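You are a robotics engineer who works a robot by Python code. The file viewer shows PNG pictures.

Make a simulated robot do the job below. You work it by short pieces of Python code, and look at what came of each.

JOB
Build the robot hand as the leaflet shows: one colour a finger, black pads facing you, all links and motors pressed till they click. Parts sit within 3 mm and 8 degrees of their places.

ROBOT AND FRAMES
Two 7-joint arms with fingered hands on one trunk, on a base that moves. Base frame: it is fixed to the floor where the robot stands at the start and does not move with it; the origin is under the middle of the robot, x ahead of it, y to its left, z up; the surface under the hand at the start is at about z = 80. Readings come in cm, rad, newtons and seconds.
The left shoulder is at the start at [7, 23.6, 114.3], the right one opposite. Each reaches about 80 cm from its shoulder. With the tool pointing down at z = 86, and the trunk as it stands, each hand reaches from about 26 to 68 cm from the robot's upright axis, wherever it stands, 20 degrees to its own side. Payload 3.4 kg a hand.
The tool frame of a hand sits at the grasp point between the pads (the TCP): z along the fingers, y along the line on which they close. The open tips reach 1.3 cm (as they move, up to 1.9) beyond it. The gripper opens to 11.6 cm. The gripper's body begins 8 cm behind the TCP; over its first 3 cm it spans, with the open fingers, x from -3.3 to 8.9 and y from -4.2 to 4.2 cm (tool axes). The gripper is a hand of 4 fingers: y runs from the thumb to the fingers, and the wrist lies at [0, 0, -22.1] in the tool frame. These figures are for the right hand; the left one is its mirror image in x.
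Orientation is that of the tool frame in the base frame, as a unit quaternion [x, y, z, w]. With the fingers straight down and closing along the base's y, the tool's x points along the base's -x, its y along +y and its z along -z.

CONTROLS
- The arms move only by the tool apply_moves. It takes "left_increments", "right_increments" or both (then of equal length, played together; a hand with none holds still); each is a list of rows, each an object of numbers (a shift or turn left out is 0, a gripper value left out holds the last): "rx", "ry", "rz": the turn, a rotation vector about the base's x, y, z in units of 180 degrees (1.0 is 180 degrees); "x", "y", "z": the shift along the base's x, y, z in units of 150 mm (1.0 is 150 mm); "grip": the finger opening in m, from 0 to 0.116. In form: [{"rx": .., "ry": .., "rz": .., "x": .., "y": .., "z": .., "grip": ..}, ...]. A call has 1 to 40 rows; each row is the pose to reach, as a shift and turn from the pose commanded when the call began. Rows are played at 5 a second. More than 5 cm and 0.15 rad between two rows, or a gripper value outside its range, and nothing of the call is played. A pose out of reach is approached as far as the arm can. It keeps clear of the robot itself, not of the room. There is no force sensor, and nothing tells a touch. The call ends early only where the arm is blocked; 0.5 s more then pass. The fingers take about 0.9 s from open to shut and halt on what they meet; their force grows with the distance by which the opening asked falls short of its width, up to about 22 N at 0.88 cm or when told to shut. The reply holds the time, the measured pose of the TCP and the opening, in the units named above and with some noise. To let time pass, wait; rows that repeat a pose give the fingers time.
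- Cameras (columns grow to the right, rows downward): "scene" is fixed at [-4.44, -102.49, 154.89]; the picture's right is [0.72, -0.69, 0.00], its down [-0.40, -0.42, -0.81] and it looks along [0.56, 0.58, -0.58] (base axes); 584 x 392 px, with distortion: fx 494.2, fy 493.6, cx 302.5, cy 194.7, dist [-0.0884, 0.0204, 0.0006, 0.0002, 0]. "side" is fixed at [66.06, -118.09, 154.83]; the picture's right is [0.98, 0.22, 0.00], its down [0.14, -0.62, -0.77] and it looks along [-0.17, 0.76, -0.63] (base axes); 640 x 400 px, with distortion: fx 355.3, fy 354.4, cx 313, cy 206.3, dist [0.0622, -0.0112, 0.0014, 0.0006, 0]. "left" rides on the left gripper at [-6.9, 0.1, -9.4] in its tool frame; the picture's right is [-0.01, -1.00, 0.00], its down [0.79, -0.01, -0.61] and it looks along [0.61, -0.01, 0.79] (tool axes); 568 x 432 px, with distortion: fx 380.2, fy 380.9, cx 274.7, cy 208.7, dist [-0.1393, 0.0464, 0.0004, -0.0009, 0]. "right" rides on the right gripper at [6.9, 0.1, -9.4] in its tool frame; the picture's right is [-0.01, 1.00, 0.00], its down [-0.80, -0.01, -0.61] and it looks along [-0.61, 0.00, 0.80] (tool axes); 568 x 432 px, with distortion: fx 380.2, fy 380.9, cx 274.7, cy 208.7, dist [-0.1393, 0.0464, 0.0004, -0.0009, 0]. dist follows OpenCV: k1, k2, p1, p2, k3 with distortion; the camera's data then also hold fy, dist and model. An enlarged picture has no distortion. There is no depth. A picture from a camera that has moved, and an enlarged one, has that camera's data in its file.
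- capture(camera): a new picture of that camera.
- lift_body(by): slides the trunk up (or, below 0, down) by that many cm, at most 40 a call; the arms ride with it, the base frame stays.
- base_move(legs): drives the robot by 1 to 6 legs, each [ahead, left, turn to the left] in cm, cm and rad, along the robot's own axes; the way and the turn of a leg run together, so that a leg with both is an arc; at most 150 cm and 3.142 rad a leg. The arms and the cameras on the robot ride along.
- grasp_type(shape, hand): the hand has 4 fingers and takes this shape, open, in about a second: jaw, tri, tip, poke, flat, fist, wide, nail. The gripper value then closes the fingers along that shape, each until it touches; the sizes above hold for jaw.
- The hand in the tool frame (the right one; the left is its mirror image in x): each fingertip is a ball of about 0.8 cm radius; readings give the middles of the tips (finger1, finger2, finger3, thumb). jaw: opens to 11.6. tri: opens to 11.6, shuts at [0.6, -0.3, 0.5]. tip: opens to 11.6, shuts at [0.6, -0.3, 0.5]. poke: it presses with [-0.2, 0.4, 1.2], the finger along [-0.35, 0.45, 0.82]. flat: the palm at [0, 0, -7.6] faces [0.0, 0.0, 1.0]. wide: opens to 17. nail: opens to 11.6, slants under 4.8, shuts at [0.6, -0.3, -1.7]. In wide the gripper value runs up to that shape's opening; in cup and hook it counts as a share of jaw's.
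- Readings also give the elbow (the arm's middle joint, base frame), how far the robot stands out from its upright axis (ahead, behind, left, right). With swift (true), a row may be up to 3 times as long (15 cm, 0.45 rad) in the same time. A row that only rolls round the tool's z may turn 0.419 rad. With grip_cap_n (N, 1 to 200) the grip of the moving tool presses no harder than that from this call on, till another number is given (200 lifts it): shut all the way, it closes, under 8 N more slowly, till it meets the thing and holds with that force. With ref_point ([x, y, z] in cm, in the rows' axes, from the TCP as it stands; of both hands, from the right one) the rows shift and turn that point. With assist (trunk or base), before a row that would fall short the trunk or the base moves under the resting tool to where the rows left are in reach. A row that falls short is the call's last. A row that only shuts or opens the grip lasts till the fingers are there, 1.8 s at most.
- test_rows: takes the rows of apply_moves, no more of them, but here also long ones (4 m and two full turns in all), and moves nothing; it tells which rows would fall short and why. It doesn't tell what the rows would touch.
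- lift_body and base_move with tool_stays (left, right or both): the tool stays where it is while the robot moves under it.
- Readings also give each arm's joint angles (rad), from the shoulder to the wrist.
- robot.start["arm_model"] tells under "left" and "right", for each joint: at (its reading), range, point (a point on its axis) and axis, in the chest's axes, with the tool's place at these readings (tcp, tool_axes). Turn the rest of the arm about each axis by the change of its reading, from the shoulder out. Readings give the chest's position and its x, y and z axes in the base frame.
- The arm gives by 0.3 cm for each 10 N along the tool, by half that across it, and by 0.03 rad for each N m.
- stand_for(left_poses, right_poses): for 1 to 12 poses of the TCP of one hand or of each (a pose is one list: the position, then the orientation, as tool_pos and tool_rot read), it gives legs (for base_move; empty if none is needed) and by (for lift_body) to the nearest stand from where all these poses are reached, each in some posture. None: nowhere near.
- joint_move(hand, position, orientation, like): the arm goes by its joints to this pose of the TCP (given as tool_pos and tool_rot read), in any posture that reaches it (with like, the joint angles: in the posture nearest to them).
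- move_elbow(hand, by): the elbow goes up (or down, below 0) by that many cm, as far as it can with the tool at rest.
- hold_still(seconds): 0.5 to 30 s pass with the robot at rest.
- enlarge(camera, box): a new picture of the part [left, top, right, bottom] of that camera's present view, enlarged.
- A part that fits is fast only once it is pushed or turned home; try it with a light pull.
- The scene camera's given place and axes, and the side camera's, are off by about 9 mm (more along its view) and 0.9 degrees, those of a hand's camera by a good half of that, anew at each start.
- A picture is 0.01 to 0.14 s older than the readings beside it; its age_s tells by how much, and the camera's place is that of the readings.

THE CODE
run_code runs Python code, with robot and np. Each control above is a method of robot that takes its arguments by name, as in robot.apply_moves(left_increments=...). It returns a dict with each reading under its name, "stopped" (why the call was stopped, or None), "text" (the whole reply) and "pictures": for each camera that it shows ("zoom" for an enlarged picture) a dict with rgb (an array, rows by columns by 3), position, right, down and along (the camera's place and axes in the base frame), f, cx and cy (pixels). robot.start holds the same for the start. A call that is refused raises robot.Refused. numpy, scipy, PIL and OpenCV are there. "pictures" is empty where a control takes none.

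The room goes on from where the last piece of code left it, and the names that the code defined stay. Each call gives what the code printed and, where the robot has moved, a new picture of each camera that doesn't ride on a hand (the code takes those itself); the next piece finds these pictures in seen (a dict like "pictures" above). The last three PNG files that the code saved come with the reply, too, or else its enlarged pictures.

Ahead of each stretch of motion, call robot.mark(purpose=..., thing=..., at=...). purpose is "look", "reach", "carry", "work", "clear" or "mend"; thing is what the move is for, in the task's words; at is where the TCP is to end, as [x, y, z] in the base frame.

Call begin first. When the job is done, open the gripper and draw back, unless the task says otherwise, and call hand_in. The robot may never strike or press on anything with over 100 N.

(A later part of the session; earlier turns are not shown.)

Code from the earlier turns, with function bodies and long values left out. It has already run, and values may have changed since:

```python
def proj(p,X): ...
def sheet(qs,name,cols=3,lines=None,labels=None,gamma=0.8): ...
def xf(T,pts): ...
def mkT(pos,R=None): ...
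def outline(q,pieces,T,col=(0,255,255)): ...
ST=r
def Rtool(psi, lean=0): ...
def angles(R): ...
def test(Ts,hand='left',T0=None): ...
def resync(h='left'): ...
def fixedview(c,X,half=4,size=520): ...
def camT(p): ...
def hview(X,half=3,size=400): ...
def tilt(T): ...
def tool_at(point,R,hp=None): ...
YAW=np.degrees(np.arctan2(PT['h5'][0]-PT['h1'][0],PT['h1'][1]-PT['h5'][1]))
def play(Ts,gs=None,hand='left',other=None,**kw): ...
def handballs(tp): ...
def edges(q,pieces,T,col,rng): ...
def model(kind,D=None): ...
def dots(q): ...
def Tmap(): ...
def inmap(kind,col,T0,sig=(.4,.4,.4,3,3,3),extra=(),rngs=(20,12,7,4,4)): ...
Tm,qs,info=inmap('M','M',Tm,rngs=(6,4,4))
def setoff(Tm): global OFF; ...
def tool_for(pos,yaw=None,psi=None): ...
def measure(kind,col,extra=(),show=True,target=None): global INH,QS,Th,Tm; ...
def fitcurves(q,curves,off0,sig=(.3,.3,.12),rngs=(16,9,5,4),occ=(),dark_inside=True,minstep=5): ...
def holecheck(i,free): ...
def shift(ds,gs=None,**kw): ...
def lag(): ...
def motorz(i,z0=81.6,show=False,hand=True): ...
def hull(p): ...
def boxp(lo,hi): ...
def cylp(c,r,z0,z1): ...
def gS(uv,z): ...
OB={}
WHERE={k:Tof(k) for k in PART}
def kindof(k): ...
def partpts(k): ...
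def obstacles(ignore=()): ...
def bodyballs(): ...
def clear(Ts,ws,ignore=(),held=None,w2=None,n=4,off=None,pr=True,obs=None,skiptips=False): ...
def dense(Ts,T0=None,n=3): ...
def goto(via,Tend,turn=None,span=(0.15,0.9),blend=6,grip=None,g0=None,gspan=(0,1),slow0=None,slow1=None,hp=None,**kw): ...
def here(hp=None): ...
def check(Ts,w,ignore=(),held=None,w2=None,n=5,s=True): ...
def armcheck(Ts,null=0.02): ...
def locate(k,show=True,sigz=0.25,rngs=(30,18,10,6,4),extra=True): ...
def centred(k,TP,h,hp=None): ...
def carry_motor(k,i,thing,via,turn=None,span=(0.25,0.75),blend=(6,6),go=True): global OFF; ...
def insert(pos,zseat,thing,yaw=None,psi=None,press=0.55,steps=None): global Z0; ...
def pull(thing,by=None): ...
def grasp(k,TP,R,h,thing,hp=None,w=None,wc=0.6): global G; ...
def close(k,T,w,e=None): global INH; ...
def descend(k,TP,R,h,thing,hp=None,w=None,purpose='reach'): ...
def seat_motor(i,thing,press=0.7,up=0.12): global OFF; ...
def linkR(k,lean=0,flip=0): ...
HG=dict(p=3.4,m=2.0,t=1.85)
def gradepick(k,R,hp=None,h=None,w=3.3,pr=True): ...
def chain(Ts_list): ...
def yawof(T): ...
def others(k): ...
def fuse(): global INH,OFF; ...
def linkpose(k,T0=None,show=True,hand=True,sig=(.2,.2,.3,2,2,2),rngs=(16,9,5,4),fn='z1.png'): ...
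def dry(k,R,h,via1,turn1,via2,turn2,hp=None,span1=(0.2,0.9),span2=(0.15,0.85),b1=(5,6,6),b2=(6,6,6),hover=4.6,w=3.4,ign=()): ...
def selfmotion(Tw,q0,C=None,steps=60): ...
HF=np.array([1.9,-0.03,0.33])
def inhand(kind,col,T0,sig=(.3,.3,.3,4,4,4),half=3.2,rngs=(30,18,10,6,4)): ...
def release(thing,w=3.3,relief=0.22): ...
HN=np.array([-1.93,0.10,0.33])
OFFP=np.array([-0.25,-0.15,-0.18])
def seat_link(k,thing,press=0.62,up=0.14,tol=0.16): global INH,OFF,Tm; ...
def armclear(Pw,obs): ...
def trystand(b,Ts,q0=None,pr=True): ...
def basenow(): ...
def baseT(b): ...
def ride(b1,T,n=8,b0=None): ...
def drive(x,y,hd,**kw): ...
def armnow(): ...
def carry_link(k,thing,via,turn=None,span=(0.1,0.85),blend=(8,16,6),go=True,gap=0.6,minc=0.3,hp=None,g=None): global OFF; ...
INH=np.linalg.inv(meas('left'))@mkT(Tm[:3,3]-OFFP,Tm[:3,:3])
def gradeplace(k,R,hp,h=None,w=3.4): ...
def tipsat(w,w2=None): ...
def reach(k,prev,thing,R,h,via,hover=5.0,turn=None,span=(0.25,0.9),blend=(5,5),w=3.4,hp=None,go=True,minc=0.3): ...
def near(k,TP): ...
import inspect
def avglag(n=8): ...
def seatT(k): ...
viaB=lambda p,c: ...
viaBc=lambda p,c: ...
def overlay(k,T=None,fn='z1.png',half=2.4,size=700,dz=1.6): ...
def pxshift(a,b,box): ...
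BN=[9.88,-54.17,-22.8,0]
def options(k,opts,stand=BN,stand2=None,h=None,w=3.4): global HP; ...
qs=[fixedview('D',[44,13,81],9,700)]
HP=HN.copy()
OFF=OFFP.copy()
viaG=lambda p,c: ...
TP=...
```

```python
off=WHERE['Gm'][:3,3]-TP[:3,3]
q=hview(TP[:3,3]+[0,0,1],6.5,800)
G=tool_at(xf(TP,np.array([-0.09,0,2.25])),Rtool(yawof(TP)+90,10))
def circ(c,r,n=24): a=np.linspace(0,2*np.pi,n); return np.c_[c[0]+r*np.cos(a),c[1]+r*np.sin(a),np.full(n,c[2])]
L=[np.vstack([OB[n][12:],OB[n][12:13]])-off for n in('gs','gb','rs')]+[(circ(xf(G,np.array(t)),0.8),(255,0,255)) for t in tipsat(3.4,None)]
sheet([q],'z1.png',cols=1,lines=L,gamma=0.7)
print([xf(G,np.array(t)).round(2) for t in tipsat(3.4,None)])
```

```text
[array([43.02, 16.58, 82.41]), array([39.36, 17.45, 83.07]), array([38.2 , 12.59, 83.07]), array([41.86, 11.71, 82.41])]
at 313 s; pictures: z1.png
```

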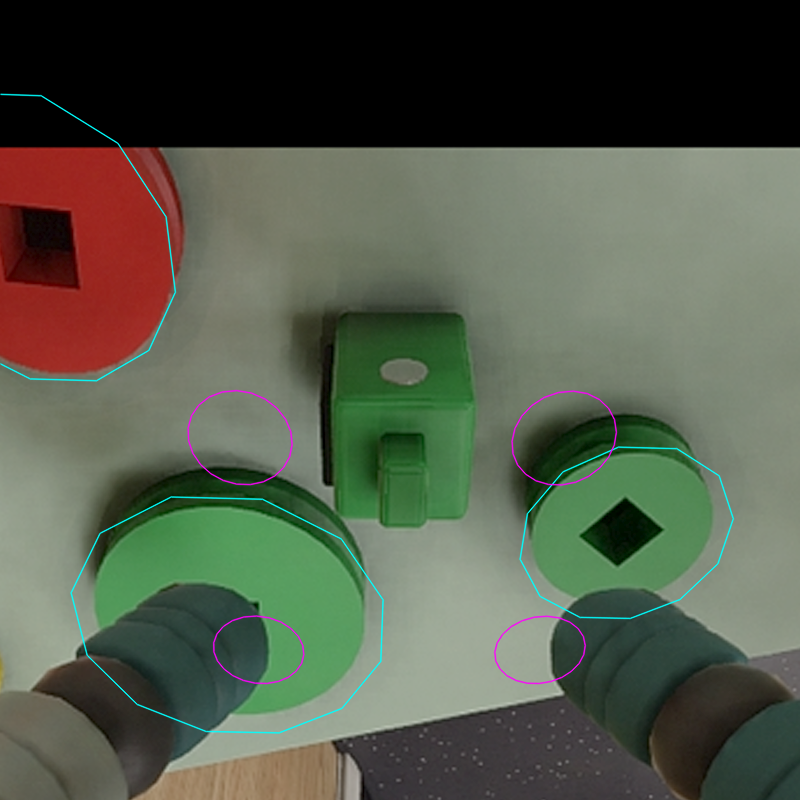

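```python
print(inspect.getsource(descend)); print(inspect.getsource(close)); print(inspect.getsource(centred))
for n in('gs','gb'):
    c=OB[n].mean(0); OB[n][:,:2]=c[:2]+(OB[n][:,:2]-c[:2])*0.95; OB[n][12:,2]=81.35
if near('Gm',TP): grasp('Gm',TP,Rtool(yawof(TP)+90,10),2.25,'green middle link',wc=0.3)
viaGc=lambda p,c:[p+[0,0,17],[53,-42,107.5],c+[-5,0.5,4.8],c+[0,-0.2,3.8]]
carry_link('Gm','green middle link',viaGc,span=(0.12,0.8),blend=(8,14,6,2),go=False)
```

```text
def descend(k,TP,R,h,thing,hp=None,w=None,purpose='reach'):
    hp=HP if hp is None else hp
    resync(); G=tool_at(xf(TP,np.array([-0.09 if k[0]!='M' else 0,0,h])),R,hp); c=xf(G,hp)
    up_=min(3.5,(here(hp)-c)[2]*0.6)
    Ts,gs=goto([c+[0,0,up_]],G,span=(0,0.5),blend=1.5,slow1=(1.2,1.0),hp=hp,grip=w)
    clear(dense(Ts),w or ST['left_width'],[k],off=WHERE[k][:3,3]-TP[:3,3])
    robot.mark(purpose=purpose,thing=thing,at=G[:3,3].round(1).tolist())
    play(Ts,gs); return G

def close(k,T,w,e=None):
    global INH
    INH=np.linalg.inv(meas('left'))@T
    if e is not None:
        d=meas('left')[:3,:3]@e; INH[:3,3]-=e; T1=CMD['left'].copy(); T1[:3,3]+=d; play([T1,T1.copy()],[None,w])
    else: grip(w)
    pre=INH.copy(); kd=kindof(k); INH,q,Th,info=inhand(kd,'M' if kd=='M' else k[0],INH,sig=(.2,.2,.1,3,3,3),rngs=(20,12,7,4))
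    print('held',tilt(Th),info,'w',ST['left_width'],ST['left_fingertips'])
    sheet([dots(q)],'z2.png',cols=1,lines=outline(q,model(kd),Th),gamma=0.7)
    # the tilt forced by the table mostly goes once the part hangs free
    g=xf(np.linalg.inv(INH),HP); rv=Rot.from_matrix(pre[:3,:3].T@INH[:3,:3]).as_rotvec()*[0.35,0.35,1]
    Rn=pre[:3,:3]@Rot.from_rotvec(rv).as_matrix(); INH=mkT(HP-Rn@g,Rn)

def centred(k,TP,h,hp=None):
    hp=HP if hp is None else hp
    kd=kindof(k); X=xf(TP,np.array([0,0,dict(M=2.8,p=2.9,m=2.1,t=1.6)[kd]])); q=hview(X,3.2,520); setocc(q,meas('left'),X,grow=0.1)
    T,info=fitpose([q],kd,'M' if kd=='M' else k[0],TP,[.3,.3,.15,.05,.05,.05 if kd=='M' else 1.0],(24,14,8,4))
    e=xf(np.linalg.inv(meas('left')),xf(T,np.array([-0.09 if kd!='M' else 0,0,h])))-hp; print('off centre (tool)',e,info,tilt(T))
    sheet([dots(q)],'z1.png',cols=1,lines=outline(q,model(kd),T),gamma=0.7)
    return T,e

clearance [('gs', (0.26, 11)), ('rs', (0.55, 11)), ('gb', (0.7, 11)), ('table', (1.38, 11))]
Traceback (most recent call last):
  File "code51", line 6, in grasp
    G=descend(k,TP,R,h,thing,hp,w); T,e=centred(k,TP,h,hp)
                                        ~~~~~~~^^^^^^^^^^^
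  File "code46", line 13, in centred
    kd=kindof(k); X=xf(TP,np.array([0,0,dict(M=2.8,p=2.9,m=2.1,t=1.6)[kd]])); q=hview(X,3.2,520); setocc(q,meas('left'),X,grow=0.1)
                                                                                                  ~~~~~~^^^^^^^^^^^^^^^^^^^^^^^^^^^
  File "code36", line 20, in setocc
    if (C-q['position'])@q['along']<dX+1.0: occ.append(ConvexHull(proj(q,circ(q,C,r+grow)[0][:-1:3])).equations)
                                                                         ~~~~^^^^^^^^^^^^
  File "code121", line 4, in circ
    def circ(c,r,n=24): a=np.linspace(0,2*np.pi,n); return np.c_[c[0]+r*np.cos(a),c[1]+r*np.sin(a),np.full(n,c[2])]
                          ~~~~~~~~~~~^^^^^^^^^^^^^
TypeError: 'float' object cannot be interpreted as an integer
at 314 s; pictures: scene, side, 641_zoom.png
```

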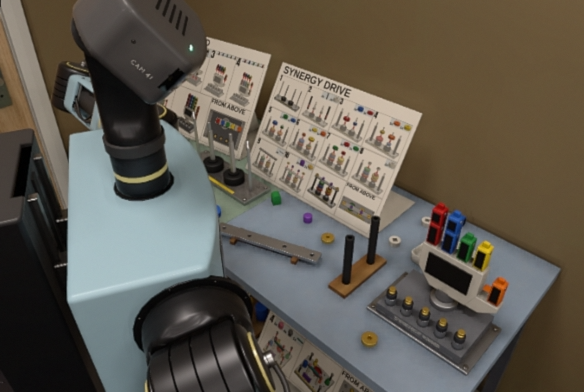

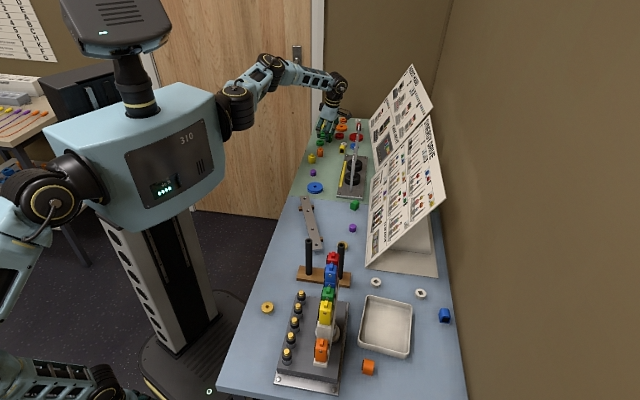

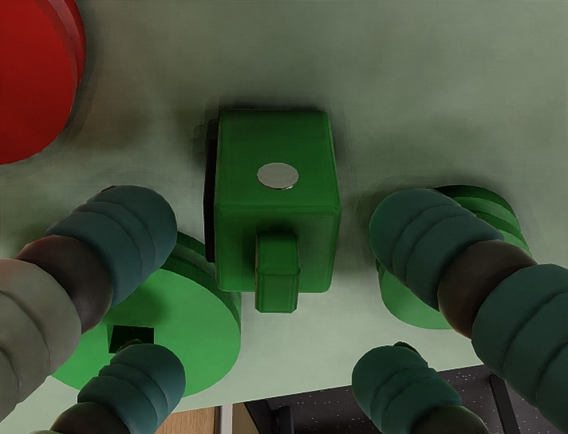

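```python
import linecache,re
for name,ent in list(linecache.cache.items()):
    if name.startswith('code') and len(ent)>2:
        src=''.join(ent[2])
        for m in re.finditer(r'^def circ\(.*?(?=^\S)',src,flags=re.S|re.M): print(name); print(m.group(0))
# which globals do the helper functions use?
import types,dis
used=set()
for n_,f_ in list(globals().items()):
    if isinstance(f_,types.FunctionType) and f_.__code__.co_filename.startswith('code'):
        st=[f_.__code__]
        while st:
            co=st.pop(); used|={i.argval for i in dis.get_instructions(co) if i.opname=='LOAD_GLOBAL'}; st+=[c_ for c_ in co.co_consts if isinstance(c_,types.CodeType)]
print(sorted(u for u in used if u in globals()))
```

```text
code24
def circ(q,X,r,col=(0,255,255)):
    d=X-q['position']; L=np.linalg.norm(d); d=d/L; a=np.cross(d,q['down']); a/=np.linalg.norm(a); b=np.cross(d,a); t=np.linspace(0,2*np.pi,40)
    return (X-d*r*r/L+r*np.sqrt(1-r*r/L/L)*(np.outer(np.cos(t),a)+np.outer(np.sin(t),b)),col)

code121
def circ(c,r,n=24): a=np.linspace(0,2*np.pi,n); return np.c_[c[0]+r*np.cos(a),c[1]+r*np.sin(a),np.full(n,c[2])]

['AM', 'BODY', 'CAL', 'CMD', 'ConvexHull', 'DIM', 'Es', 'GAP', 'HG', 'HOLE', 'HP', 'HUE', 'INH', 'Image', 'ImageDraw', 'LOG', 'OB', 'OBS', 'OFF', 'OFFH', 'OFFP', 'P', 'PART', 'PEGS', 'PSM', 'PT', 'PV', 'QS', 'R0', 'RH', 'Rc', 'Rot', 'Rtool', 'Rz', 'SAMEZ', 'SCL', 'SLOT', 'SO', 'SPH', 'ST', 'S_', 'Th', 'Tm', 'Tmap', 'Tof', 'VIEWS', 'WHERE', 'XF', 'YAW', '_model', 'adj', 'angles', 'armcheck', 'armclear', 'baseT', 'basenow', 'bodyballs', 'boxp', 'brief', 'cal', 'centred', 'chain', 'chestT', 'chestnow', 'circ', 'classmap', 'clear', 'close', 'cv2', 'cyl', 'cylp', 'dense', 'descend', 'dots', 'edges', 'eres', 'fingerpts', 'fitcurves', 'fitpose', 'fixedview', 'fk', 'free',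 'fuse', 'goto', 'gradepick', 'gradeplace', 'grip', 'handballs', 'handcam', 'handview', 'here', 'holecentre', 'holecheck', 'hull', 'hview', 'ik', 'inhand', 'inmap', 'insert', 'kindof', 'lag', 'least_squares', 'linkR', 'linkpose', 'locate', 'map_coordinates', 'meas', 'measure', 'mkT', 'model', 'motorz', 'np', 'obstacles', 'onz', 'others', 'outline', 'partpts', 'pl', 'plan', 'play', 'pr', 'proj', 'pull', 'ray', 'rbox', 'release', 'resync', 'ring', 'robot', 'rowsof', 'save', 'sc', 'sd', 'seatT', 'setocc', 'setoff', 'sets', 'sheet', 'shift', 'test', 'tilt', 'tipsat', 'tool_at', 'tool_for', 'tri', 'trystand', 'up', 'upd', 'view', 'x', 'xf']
at 314 s; pictures: none, as the robot has not moved
```

```python
def circ(q,X,r,col=(0,255,255)):
    d=X-q['position']; L=np.linalg.norm(d); d=d/L; a=np.cross(d,q['down']); a/=np.linalg.norm(a); b=np.cross(d,a); t=np.linspace(0,2*np.pi,40)
    return (X-d*r*r/L+r*np.sqrt(1-r*r/L/L)*(np.outer(np.cos(t),a)+np.outer(np.sin(t),b)),col)
for n_,f_ in list(globals().items()):
    if isinstance(f_,types.FunctionType) and f_.__code__.co_filename.startswith('code'):
        st=[f_.__code__]; u=set()
        while st:
            co=st.pop(); u|={i.argval for i in dis.get_instructions(co) if i.opname=='LOAD_GLOBAL'}; st+=[c_ for c_ in co.co_consts if isinstance(c_,types.CodeType)]
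        if u&{'P','x','up','pr'}: print(n_,u&{'P','x','up','pr'})
T,e=centred('Gm',TP,2.25)
if np.abs(e[:2]).max()<0.2 and abs(e[2])<0.3: close('Gm',T,0.3)
elif np.abs(e).max()<0.5: close('Gm',T,0.3,e)
viaGc=lambda p,c:[p+[0,0,17],[53,-42,107.5],c+[-5,0.5,4.8],c+[0,-0.2,3.8]]
carry_link('Gm','green middle link',viaGc,span=(0.12,0.8),blend=(8,14,6,2),go=False)
```

```text
mosaic {'pr'}
partviews {'P'}
gS {'up'}
seat_motor {'x'}
off centre (tool) [ 0.08 -0.1   0.1 ] [(132, 0.6)] pos [42.47 14.28 80.18] yaw -103.5 tilt(x,y) [ 0. -0.]
held pos [42.45 14.34 80.15] yaw -103.1 tilt(x,y) [ 0.1 -0.1] [(113, 0.6)] w 1.65 [[-1.93, 2.03, 0.49], [1.88, 1.2, 0.36], [1.99, -1.17, 0.43], [-1.85, -1.83, 0.47]]
clearance [("Gp'", (0.57, 89)), ('Bm', (0.99, 89)), ("Bm'", (1.35, 89)), ("Yp'", (1.43, 86)), ("Bp'", (1.46, 89))]
32 rows: every row is in reach
arm [('rod1', (10.9, 1)), ('rod2', (16.0, 0))] end q [-1.08  2.57  1.49  1.37 -1.28  1.47  1.58] q7 range -2.5 1.67
at 315 s; pictures: scene, side, z1.png, z2.png
```

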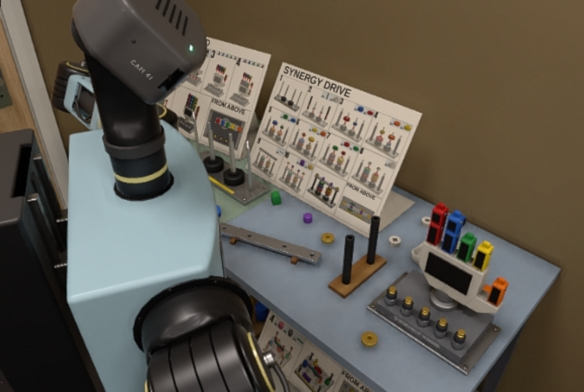

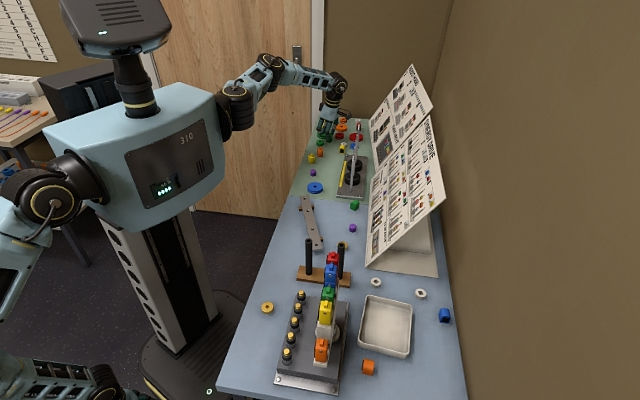

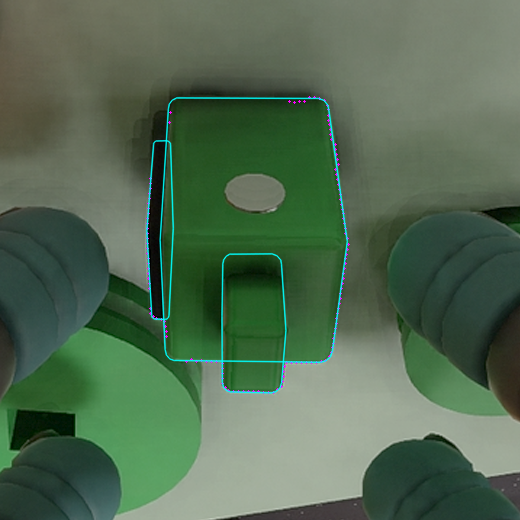

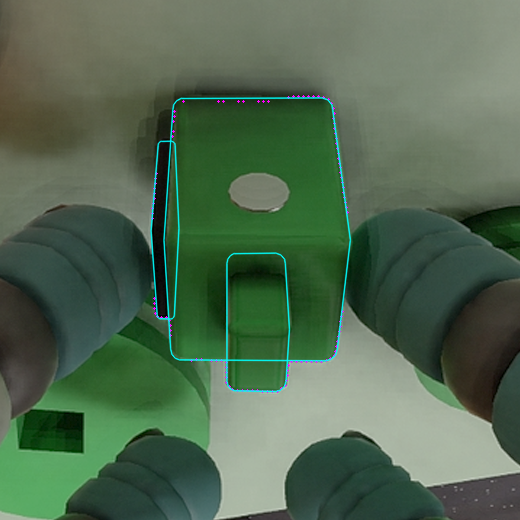

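```python
for a_,b_ in ((11,[51,-36,102]),(13,[52,-40,104.5])):
    viaGc=lambda p,c:[p+[0,0,a_],b_,c+[-5,1.5,5.0],c+[0,-0.2,3.8]]
    carry_link('Gm','green middle link',viaGc,span=(0.12,0.8),blend=(7,14,6,2),go=False)
```

```text
clearance [("Gp'", (0.57, 83)), ('Bm', (0.99, 83)), ("Bm'", (1.35, 83)), ("Yp'", (1.43, 80)), ("Bp'", (1.46, 83))]
30 rows: every row is in reach
arm [('rod1', (10.9, 1)), ('rod2', (14.9, 4))] end q [-1.15  2.55  1.79  1.4  -1.49  1.59  1.62] q7 range -2.49 1.71
clearance [("Gp'", (0.57, 86)), ('Bm', (0.99, 86)), ("Bm'", (1.35, 86)), ("Yp'", (1.43, 83)), ("Bp'", (1.46, 86))]
31 rows: every row is in reach
arm [('rod1', (10.9, 1)), ('rod2', (15.4, 4))] end q [-1.15  2.55  1.79  1.39 -1.48  1.59  1.62] q7 range -2.49 1.7
at 315 s; pictures: scene, side
```

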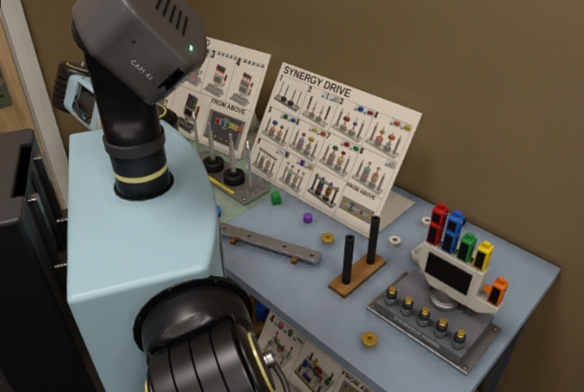

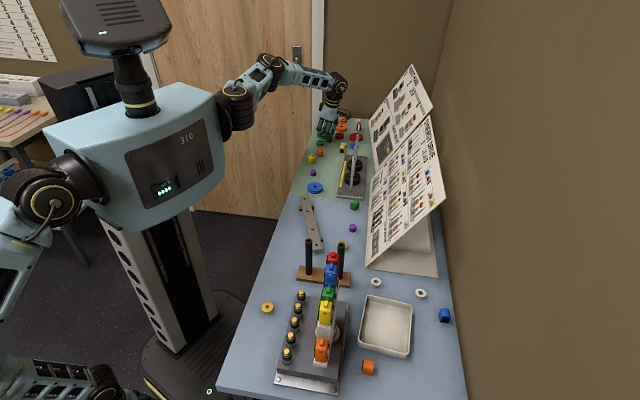

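```python
viaGc=lambda p,c:[p+[0,0,12],[52,-39,104],c+[-5,1.5,5.0],c+[0,-0.2,3.8]]
carry_link('Gm','green middle link',viaGc,span=(0.12,0.8),blend=(7,14,6,2),g=0.0)
```

```text
clearance [("Gp'", (0.57, 83)), ('Bm', (0.99, 83)), ("Bm'", (1.35, 74)), ("Yp'", (1.43, 80)), ("Bp'", (1.46, 83))]
30 rows: every row is in reach
arm [('rod1', (10.9, 1)), ('rod2', (15.4, 4))] end q [-1.15  2.55  1.79  1.4  -1.49  1.59  1.62] q7 range -2.49 1.69
t 322.5 left [ 59.37 -78.73 104.83] psi/lean/side [92.03  9.57  0.01] w 1.57 q [ 1.7   0.07 -1.34  1.04 -1.55  1.68  1.42] elbow [50.53, -46.59, 118.57] base [9.88, -54.17, -0.398] chest z 114.4
hand pos [ 59.35 -76.95 101.93] yaw 2.6 tilt(x,y) [-1.5 -0.1] [(94, 0.4)] | map pos [ 58.93 -77.03 101.78] yaw 2.2 tilt(x,y) [-2.2 -0.4] [(79, 0.6), (41, 1.2)] | OFF [-0.43 -0.08 -0.15] | in tool [-1.9   0.01  0.6 ]
error to target [0.06 0.28 1.65]
at 322 s; pictures: scene, side, z1.png
```

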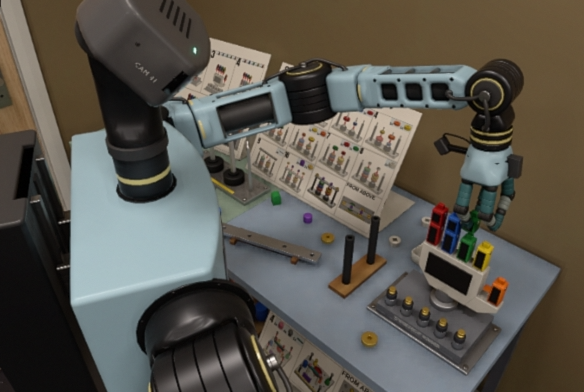

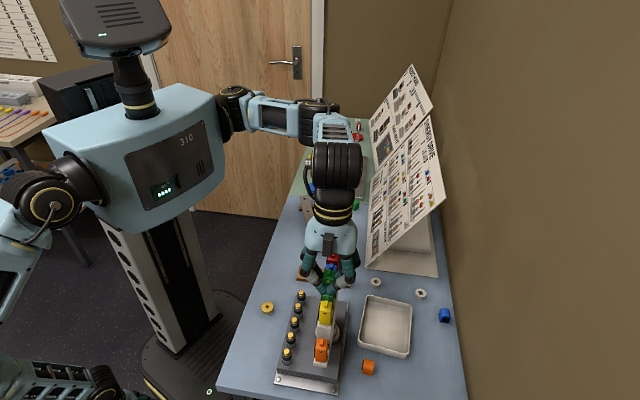

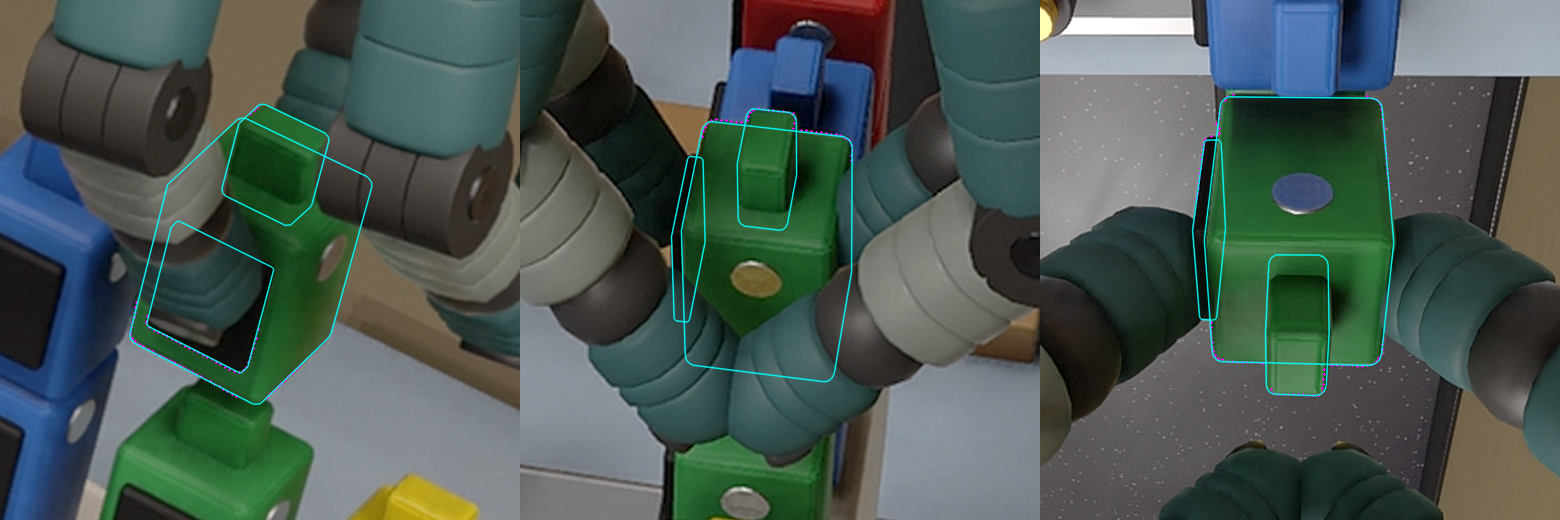

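```python
def stay(k,qa,qb):
    S=seatT(k); top=dict(p=5.0,m=3.3,t=2.5)[k[1]]; out=[]
    for a,b in zip(qa,qb):
        u,v=proj(a,xf(S,np.array([0,0,top])))[0]; out.append(pxshift(a,b,(int(u-60),max(2,int(v-85)),int(u+60),int(v+85))))
    return out
def seat_link(k,thing,press=0.62,up=0.16,tol=0.16,zt0=1.15):
    global Tm,INH,OFF
    S=seatT(k); fuse()
    for it in range(3):
        err=(np.linalg.inv(S)@Tm); z0=err[2,3]; tl=np.degrees(np.arccos(min(1,err[2,2]))); ya=abs(np.degrees(np.arctan2(err[1,0],err[0,0])))
        if np.abs(err[:2,3]).max()<tol and tl<3 and ya<3: break
        if it==2 or np.abs(err[:2,3]).max()>0.6: print('not aligned',tilt(err)); return False
        resync(); zt=max(zt0,z0-0.35); Ts=[tool_for(S[:3,3]+[0,0,z],yaw=YAW) for z in ((z0+zt)/2,zt)]
        robot.mark(purpose='carry',thing=thing,at=(Ts[-1][:3,3]-[0,0,zt]).round(1).tolist())
        play(Ts); Tm,d=linkpose(k,mkT(S[:3,3]+[0,0,zt],S[:3,:3]),sig=(.3,.3,.3,1.5,1.5,1.5)); fuse()
    resync(); z0=Tm[2,3]-S[2,3]
    zs=([z0-0.2] if z0>1.35 else [])+[min(1.0,z0-0.1),0.7,0.4,0.05,-press*0.55,-press]
    Ts=[tool_for(S[:3,3]+[0,0,z],yaw=YAW) for z in zs]
    robot.mark(purpose='work',thing=thing,at=Ts[-3][:3,3].round(1).tolist())
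    play(Ts); print('pressed: lag',lag(),'w',ST['left_width']); T,d=linkpose(k,show=False); qa=overlay(k)
    if abs(d[2])>0.085: return False
    pull(thing,by=press+up); T,d=linkpose(k,show=False); qb=overlay(k); s=stay(k,qa,qb); print('moved under the pull (px, 146/cm)',s)
    WHERE[k]=S.copy()
    return max(abs(s[0][1]),abs(s[1][1]))<=2
ok=seat_link('Gm','green middle link'); print(ok)
```

```text
Gm from its seat: pos [0.03 0.03 1.27] yaw -0.1 tilt(x,y) [ 0.9 -0.4] [(73, 0.5), (53, 1.0)]
pressed: lag [-0.01 -0.09  0.56] w 1.53
Gm from its seat: pos [ 0.04  0.03 -0.04] yaw 0.8 tilt(x,y) [-0.1  0. ] [(54, 0.6), (45, 0.9)]
pulled: lag [ 0.21 -0.06 -0.11] hand rose 0.11
Gm from its seat: pos [-0.05 -0.01  0.02] yaw 0.3 tilt(x,y) [ 0.4 -0.1] [(77, 0.4), (45, 1.0)]
moved under the pull (px, 146/cm) [(3, 0, 0.99), (1, 1, 0.981)]
True
at 325 s; pictures: scene, side, z1.png
```

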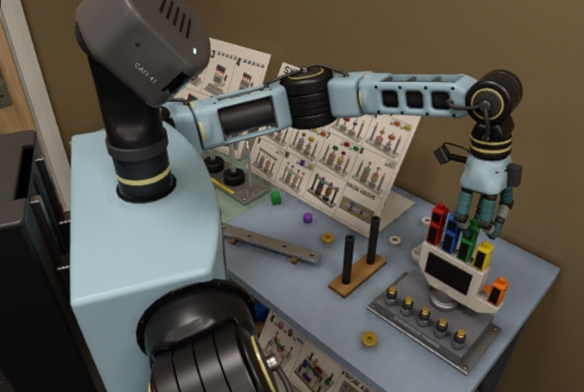

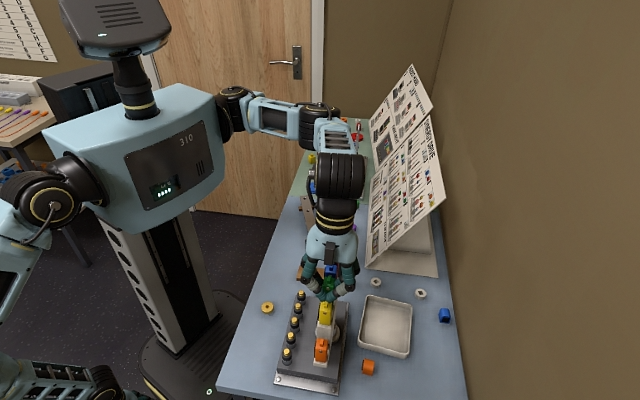

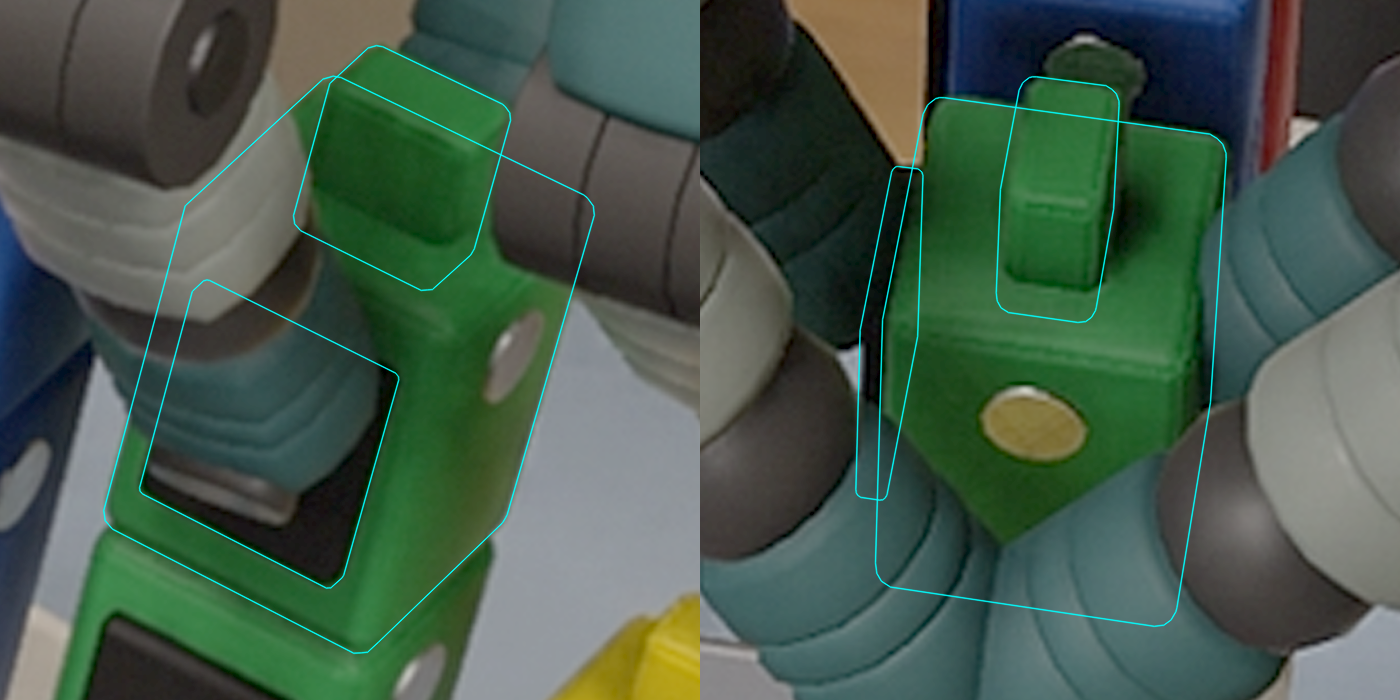

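```python
OFF=OFFP.copy()
qs_=[1.5,2.3,-1.7,1.9,-1.5,1.4,-2.0]
def options(k,opts,stand=BN,stand2=None,h=None,w=3.4,q0=None,q1=None):
    global HP
    h=h or HG[k[1]]; keep=HP.copy()
    for hp,fl,ln,psi in opts:
        HP=hp.copy()
        G,a=gradepick(k,linkR(k,ln,fl),hp,h,w); P_,b=gradeplace(k,Rtool(psi,ln),hp,h)
        print('near' if hp[0]<0 else 'far',fl,ln,'psi',round(angles(G[:3,:3])[0]),a,'|',b)
        o=trystand(stand,[G],q0=q0,pr=False)+trystand(stand2 or stand,[P_],q0=q1,pr=False)
        for x_ in o: print('     ',x_)
    HP=keep
options('Ym',[(HN,0,8,92.5),(HN,0,14,92.5)],q0=qs_)
options('Ym',[(HF,180,-12,-87.5),(HF,180,-20,-87.5)],q0=qs_[:6]+[0.3],q1=[1.7,0.1,-1.4,1.1,-1.5,1.6,-1.7])
```

```text
near 0 8 psi -50 [("Om'", (0.42, 0)), ('Om', (0.43, 0)), ("Om'", (0.87, 0))] | [("Yp'", (0.59, 0)), ('Gm', (0.97, 0)), ('Gm', (1.17, 0)), ("Yp'", (1.34, 0))]
      (np.float64(0.0), 35.4, ('rod2', 10.3), [15.0, -11.0, 121.0], [1.19, 2.5, -1.84, 2.03, -1.64, 1.07, -2.51])
      (np.float64(0.0), 56.3, ('Rm', 10.5), [47.0, -52.0, 119.0], [1.73, -0.15, -1.46, 0.68, -1.5, 1.62, 1.29])
near 0 14 psi -50 [("Om'", (0.35, 0)), ('Om', (0.56, 0)), ("Om'", (1.06, 0))] | [("Yp'", (0.59, 0)), ('Gm', (0.82, 0)), ('Gm', (1.12, 0)), ("Yp'", (1.34, 0))]
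      (np.float64(0.0), 34.6, ('rod2', 8.5), [16.0, -10.0, 122.0], [1.14, 2.44, -1.82, 2.07, -1.72, 1.12, -2.38])
      (np.float64(0.0), 54.4, ("Rm'", 11.4), [49.0, -49.0, 118.0], [1.7, -0.01, -1.42, 0.9, -1.51, 1.53, 1.37])
far 180 -12 psi 130 [("Om'", (0.26, 0)), ('Om', (0.49, 0)), ("Om'", (0.95, 0))] | [("Yp'", (0.54, 0)), ('Gm', (0.86, 0)), ('Gm', (1.1, 0)), ("Yp'", (1.29, 0))]
      (np.float64(0.0), 34.9, ('rod2', 8.9), [16.0, -10.0, 121.0], [1.18, 2.46, -1.83, 2.05, -1.7, 1.12, 0.72])
      (np.float64(0.0), 55.0, ("Rm'", 11.1), [48.0, -50.0, 119.0], [1.73, -0.05, -1.47, 0.84, -1.46, 1.54, -1.79])
far 180 -20 psi 130 [("Om'", (0.39, 0)), ('Om', (0.64, 0)), ("Om'", (0.92, 0))] | [("Yp'", (0.54, 0)), ('Gm', (0.73, 0)), ('Gm', (1.06, 0)), ("Yp'", (1.29, 0))]
      (np.float64(0.0), 34.1, ('rod2', 7.5), [18.0, -10.0, 122.0], [1.13, 2.39, -1.8, 2.09, -1.81, 1.21, 0.88])
      (np.float64(0.0), 52.5, ("Rm'", 11.8), [50.0, -46.0, 118.0], [1.68, 0.11, -1.43, 1.08, -1.49, 1.42, -1.72])
at 325 s; pictures: none, as the robot has not moved
```

```python
HP=HN.copy(); OFF=OFFP.copy()
viaY=lambda p,c:[p+[0,0,4.8],[52,-45,106.5],c+[3,-10,15],c+[0,0,4]]
TP=reach('Ym',('Gm','green middle link'),'yellow middle link',linkR('Ym',10),2.2,viaY,turn=-142,span=(0.12,0.9),blend=(3.5,14,10,3))
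T,d=linkpose('Gm',hand=False,fn='z2.png')
```

```text
clearance [('Bm', (0.94, 4)), ("Bm'", (1.16, 7)), ("Gp'", (1.34, 0)), ("Bp'", (1.6, 0)), ("Yp'", (1.62, 0))]
clearance [('Gm', (0.5, 0))]
28 rows: left hand would fall short: row 24, 25, 26, 27, 28 (row 24: joint 2, 6 at its end (1 is at the shoulder); short by 0.6 cm and 0.017 rad; another posture of the arm reaches the last pose; with assist the robot looks for a place from which the rows are in reach)
arm [('rod2', (9.4, 26)), ('rod1', (10.5, 26))] end q [ 0.84  2.56 -1.64  2.09 -1.39  0.96 -2.57] q7 range -2.58 1.52
Gm from its seat: pos [-0.15 -0.06  0.09] yaw -0.1 tilt(x,y) [0.8 0.1] [(111, 0.4), (52, 0.9)]
at 325 s; pictures: scene, side, z2.png
```

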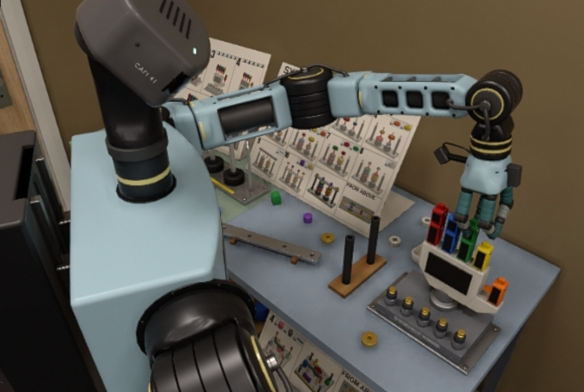

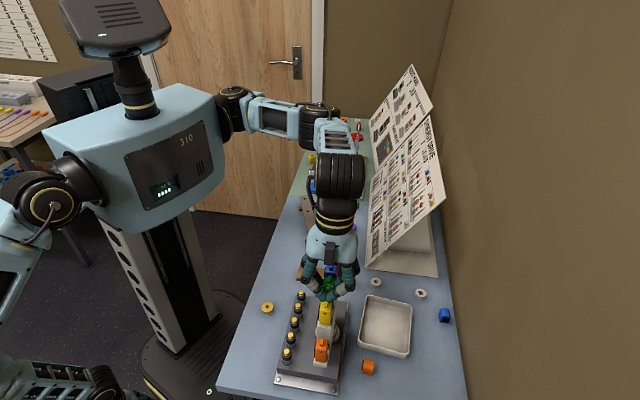

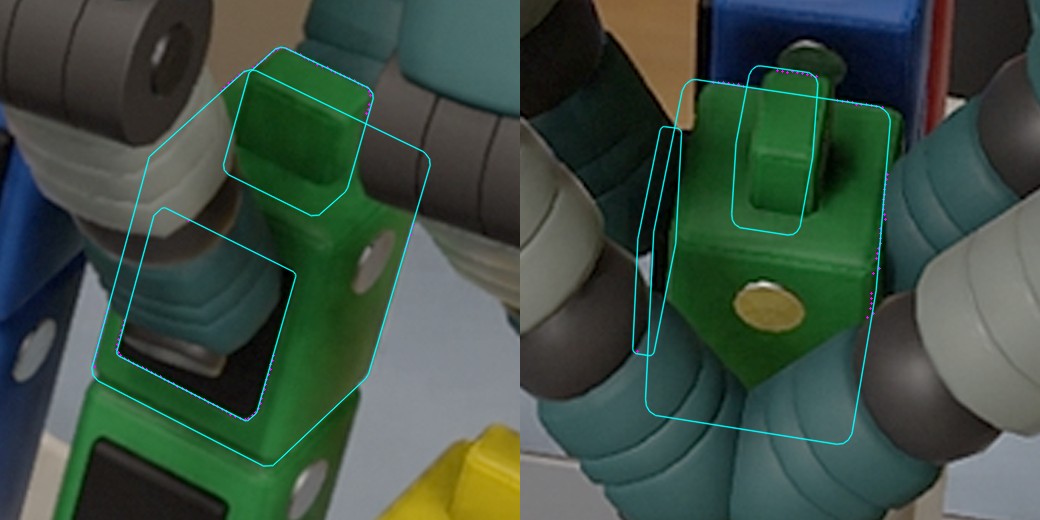

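```python
for ln in (14,18,22):
    print('lean',ln); options('Ym',[(HN,0,ln,92.5)],q0=qs_)
    R_=linkR('Ym',ln); X=xf(WHERE['Ym'],np.array([0,0,2.2]))-OFF; Hv=tool_at(X+[0,0,5],R_); G=tool_at(X,R_)
    Ts,gs=goto(viaY(here(),X+[0,0,5]),Hv,turn=-142,span=(0.12,0.9),blend=[3.5,14,10,3],slow0=(1,1))
    test(Ts+[G]+[mkT(G[:3,3]+d_,G[:3,:3]) for d_ in ([0,0,4],[0.5,-1,8],[2,-5,12])])
```

```text
lean 14
near 0 14 psi -50 [("Om'", (0.35, 0)), ('Om', (0.56, 0)), ("Om'", (1.06, 0))] | [("Yp'", (0.59, 0)), ('Gm', (0.82, 0)), ('Gm', (1.12, 0)), ("Yp'", (1.34, 0))]
      (np.float64(0.0), 34.6, ('rod2', 8.5), [16.0, -10.0, 122.0], [1.14, 2.44, -1.82, 2.07, -1.72, 1.12, -2.38])
      (np.float64(0.0), 54.4, ("Rm'", 11.4), [49.0, -49.0, 118.0], [1.7, -0.01, -1.42, 0.9, -1.51, 1.53, 1.37])
32 rows: left hand would fall short: row 25, 26, 27, 28, 29, 30, 31, 32 (row 25: joint 2, 6 at its end (1 is at the shoulder); short by 2.6 cm and 0.0 rad; another posture of the arm reaches the last pose; with assist the robot looks for a place from which the rows are in reach)
lean 18
near 0 18 psi -50 [("Om'", (0.5, 0)), ('Om', (0.57, 0)), ("Om'", (0.94, 0))] | [("Yp'", (0.59, 0)), ('Gm', (0.8, 0)), ('Gm', (1.09, 0)), ("Yp'", (1.34, 0))]
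      (np.float64(0.0), 34.2, ('rod2', 7.9), [18.0, -10.0, 122.0], [1.11, 2.4, -1.8, 2.08, -1.77, 1.16, -2.3])
      (np.float64(0.0), 53.2, ("Rm'", 11.7), [50.0, -47.0, 118.0], [1.67, 0.07, -1.4, 1.02, -1.52, 1.47, 1.41])
32 rows: left hand would fall short: row 26, 27 (row 26: joint 2, 6 at its end (1 is at the shoulder); short by 3.5 cm and 0.0 rad; another posture of the arm reaches the last pose; with assist the robot looks for a place from which the rows are in reach)
lean 22
near 0 22 psi -50 [("Om'", (0.4, 0)), ('Om', (0.75, 0)), ("Om'", (1.02, 0))] | [("Yp'", (0.59, 0)), ('Gm', (0.8, 0)), ('Gm', (1.06, 0)), ("Yp'", (1.34, 0))]
      (np.float64(0.0), 33.9, ('rod2', 7.2), [19.0, -10.0, 122.0], [1.08, 2.36, -1.78, 2.1, -1.82, 1.21, -2.22])
      (np.float64(0.0), 51.9, ("Rm'", 11.2), [51.0, -45.0, 117.0], [1.65, 0.13, -1.37, 1.12, -1.54, 1.41, 1.44])
32 rows: every row is in reach
at 325 s; pictures: scene, side
```

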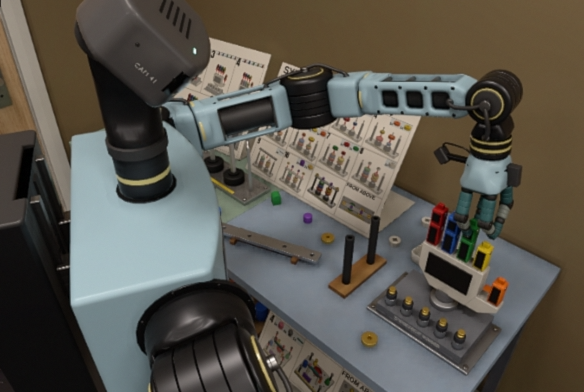

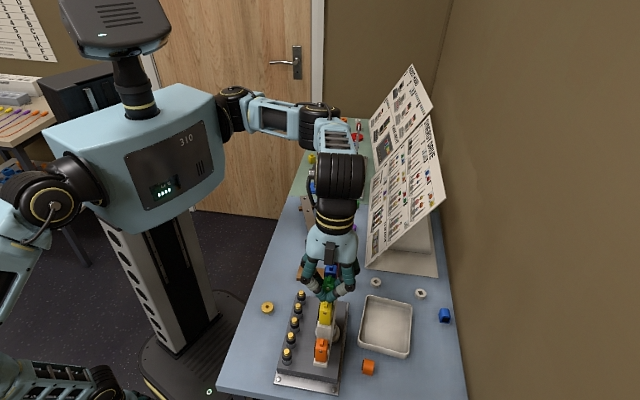

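```python
options('Ym',[(HN,0,24,92.5)],q0=qs_)
viaY=lambda p,c:[p+[0,0,4.8],[52,-45,106.5],c+[4.5,-10,13],c+[0.3,-0.3,3]]
TP=reach('Ym',('Gm','green middle link'),'yellow middle link',linkR('Ym',24),2.2,viaY,turn=-142,span=(0.12,0.85),blend=(3.5,14,10,3))
if TP is not None: T,d=linkpose('Gm',hand=False,fn='z2.png')
```

```text
near 0 24 psi -50 [("Om'", (0.4, 0)), ('Om', (0.75, 0)), ("Om'", (1.11, 0))] | [("Yp'", (0.59, 0)), ('Gm', (0.8, 0)), ('Gm', (1.04, 0)), ("Yp'", (1.34, 0))]
      (np.float64(0.0), 33.8, ('rod2', 6.9), [20.0, -9.0, 122.0], [1.07, 2.34, -1.77, 2.1, -1.84, 1.23, -2.19])
      (np.float64(0.0), 51.3, ("Rm'", 11.5), [51.0, -44.0, 117.0], [1.63, 0.17, -1.36, 1.17, -1.55, 1.38, 1.45])
clearance [('Bm', (0.96, 4)), ("Bm'", (1.18, 7)), ("Gp'", (1.34, 0)), ("Bp'", (1.6, 0)), ("Yp'", (1.62, 0))]
clearance [('Gm', (0.5, 0))]
29 rows: every row is in reach
arm [('rod2', (7.8, 28)), ('rod3', (7.8, 28))] end q [ 0.86  2.46 -1.57  2.15 -1.66  1.2  -2.27] q7 range -2.3 1.52
t 333.1 left [38.04 -2.38 88.46] psi/lean/side [-50.24  24.23  -0.01] w 3.56 q [ 0.98  2.46 -1.61  2.16 -1.72  1.28 -2.26] elbow [18.54, -11.16, 125.09] base [9.88, -54.17, -0.398] chest z 114.58
Ym pos [38.87 -3.6  80.14] yaw -140.3 tilt(x,y) [ 0. -0.] [(173, 0.4)] OFF here [ 0.06 -0.01 -0.14]
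Gm from its seat: pos [-0.05 -0.01 -0.01] yaw 0.2 tilt(x,y) [1.  0.2] [(284, 0.8), (198, 1.0)]
at 333 s; pictures: scene, side, z1.png, z2.png
```

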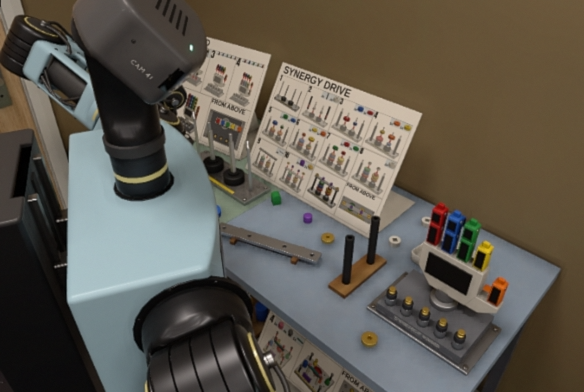

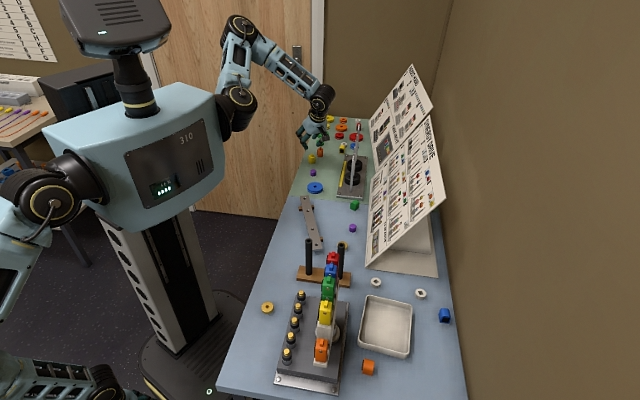

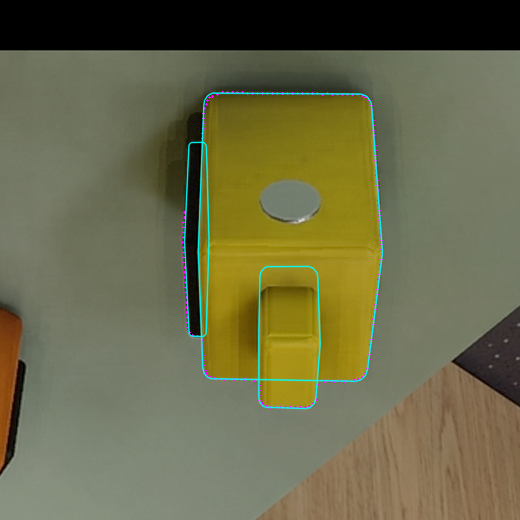

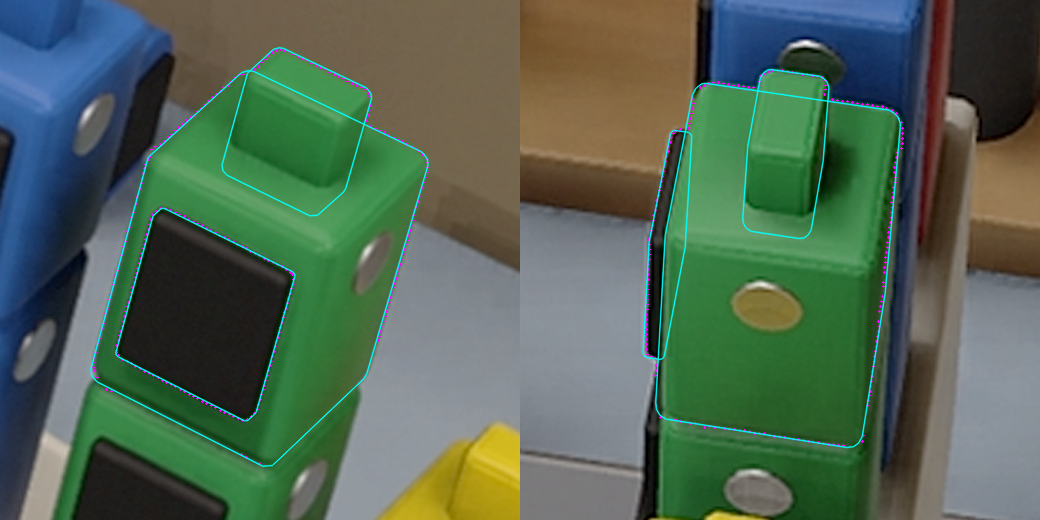

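```python
if near('Ym',TP): grasp('Ym',TP,Rtool(yawof(TP)+90,24),2.2,'yellow middle link',wc=0.3)
viaYc=lambda p,c:[p+[0,0,7.5],p+[5,-11,17],[52,-45,106.5],c+[-5,1.5,5.0],c+[0,-0.2,3.8]]
carry_link('Ym','yellow middle link',viaYc,turn=142,span=(0.16,0.85),blend=(4,8,12,6,2),go=False)
```

```text
clearance [("Om'", (0.41, 11)), ('Om', (0.68, 11)), ('table', (1.34, 11)), ('pu1', (3.77, 10))]
off centre (tool) [ 0.11 -0.02  0.04] [(185, 0.5)] pos [38.96 -3.63 80.14] yaw -140.4 tilt(x,y) [ 0. -0.]
held pos [38.91 -3.7  80.22] yaw -140.5 tilt(x,y) [ 0.1 -0.7] [(145, 0.4)] w 1.7 [[-1.93, 1.83, 0.37], [1.84, 0.83, 0.38], [1.96, -1.01, 0.4], [-1.82, -1.82, 0.39]]
clearance [("Yp'", (0.6, 89)), ('Gm', (0.75, 89)), ("Gm'", (1.21, 89)), ("Gp'", (1.48, 89)), ('Gp', (1.5, 89))]
32 rows: left hand would fall short: row 26, 27, 28, 29, 30, 31, 32 (row 26: joint 1, 2 at its end (1 is at the shoulder); short by 4.4 cm and 0.0 rad; another posture of the arm reaches the last pose; with assist the robot looks for a place from which the rows are in reach)
arm [('rod2', (7.0, 0)), ('rod3', (7.6, 2))] end q [-1.15  2.55  1.83  1.54 -1.55  1.35  1.67] q7 range -2.26 1.73
at 336 s; pictures: scene, side, z1.png, z2.png
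```

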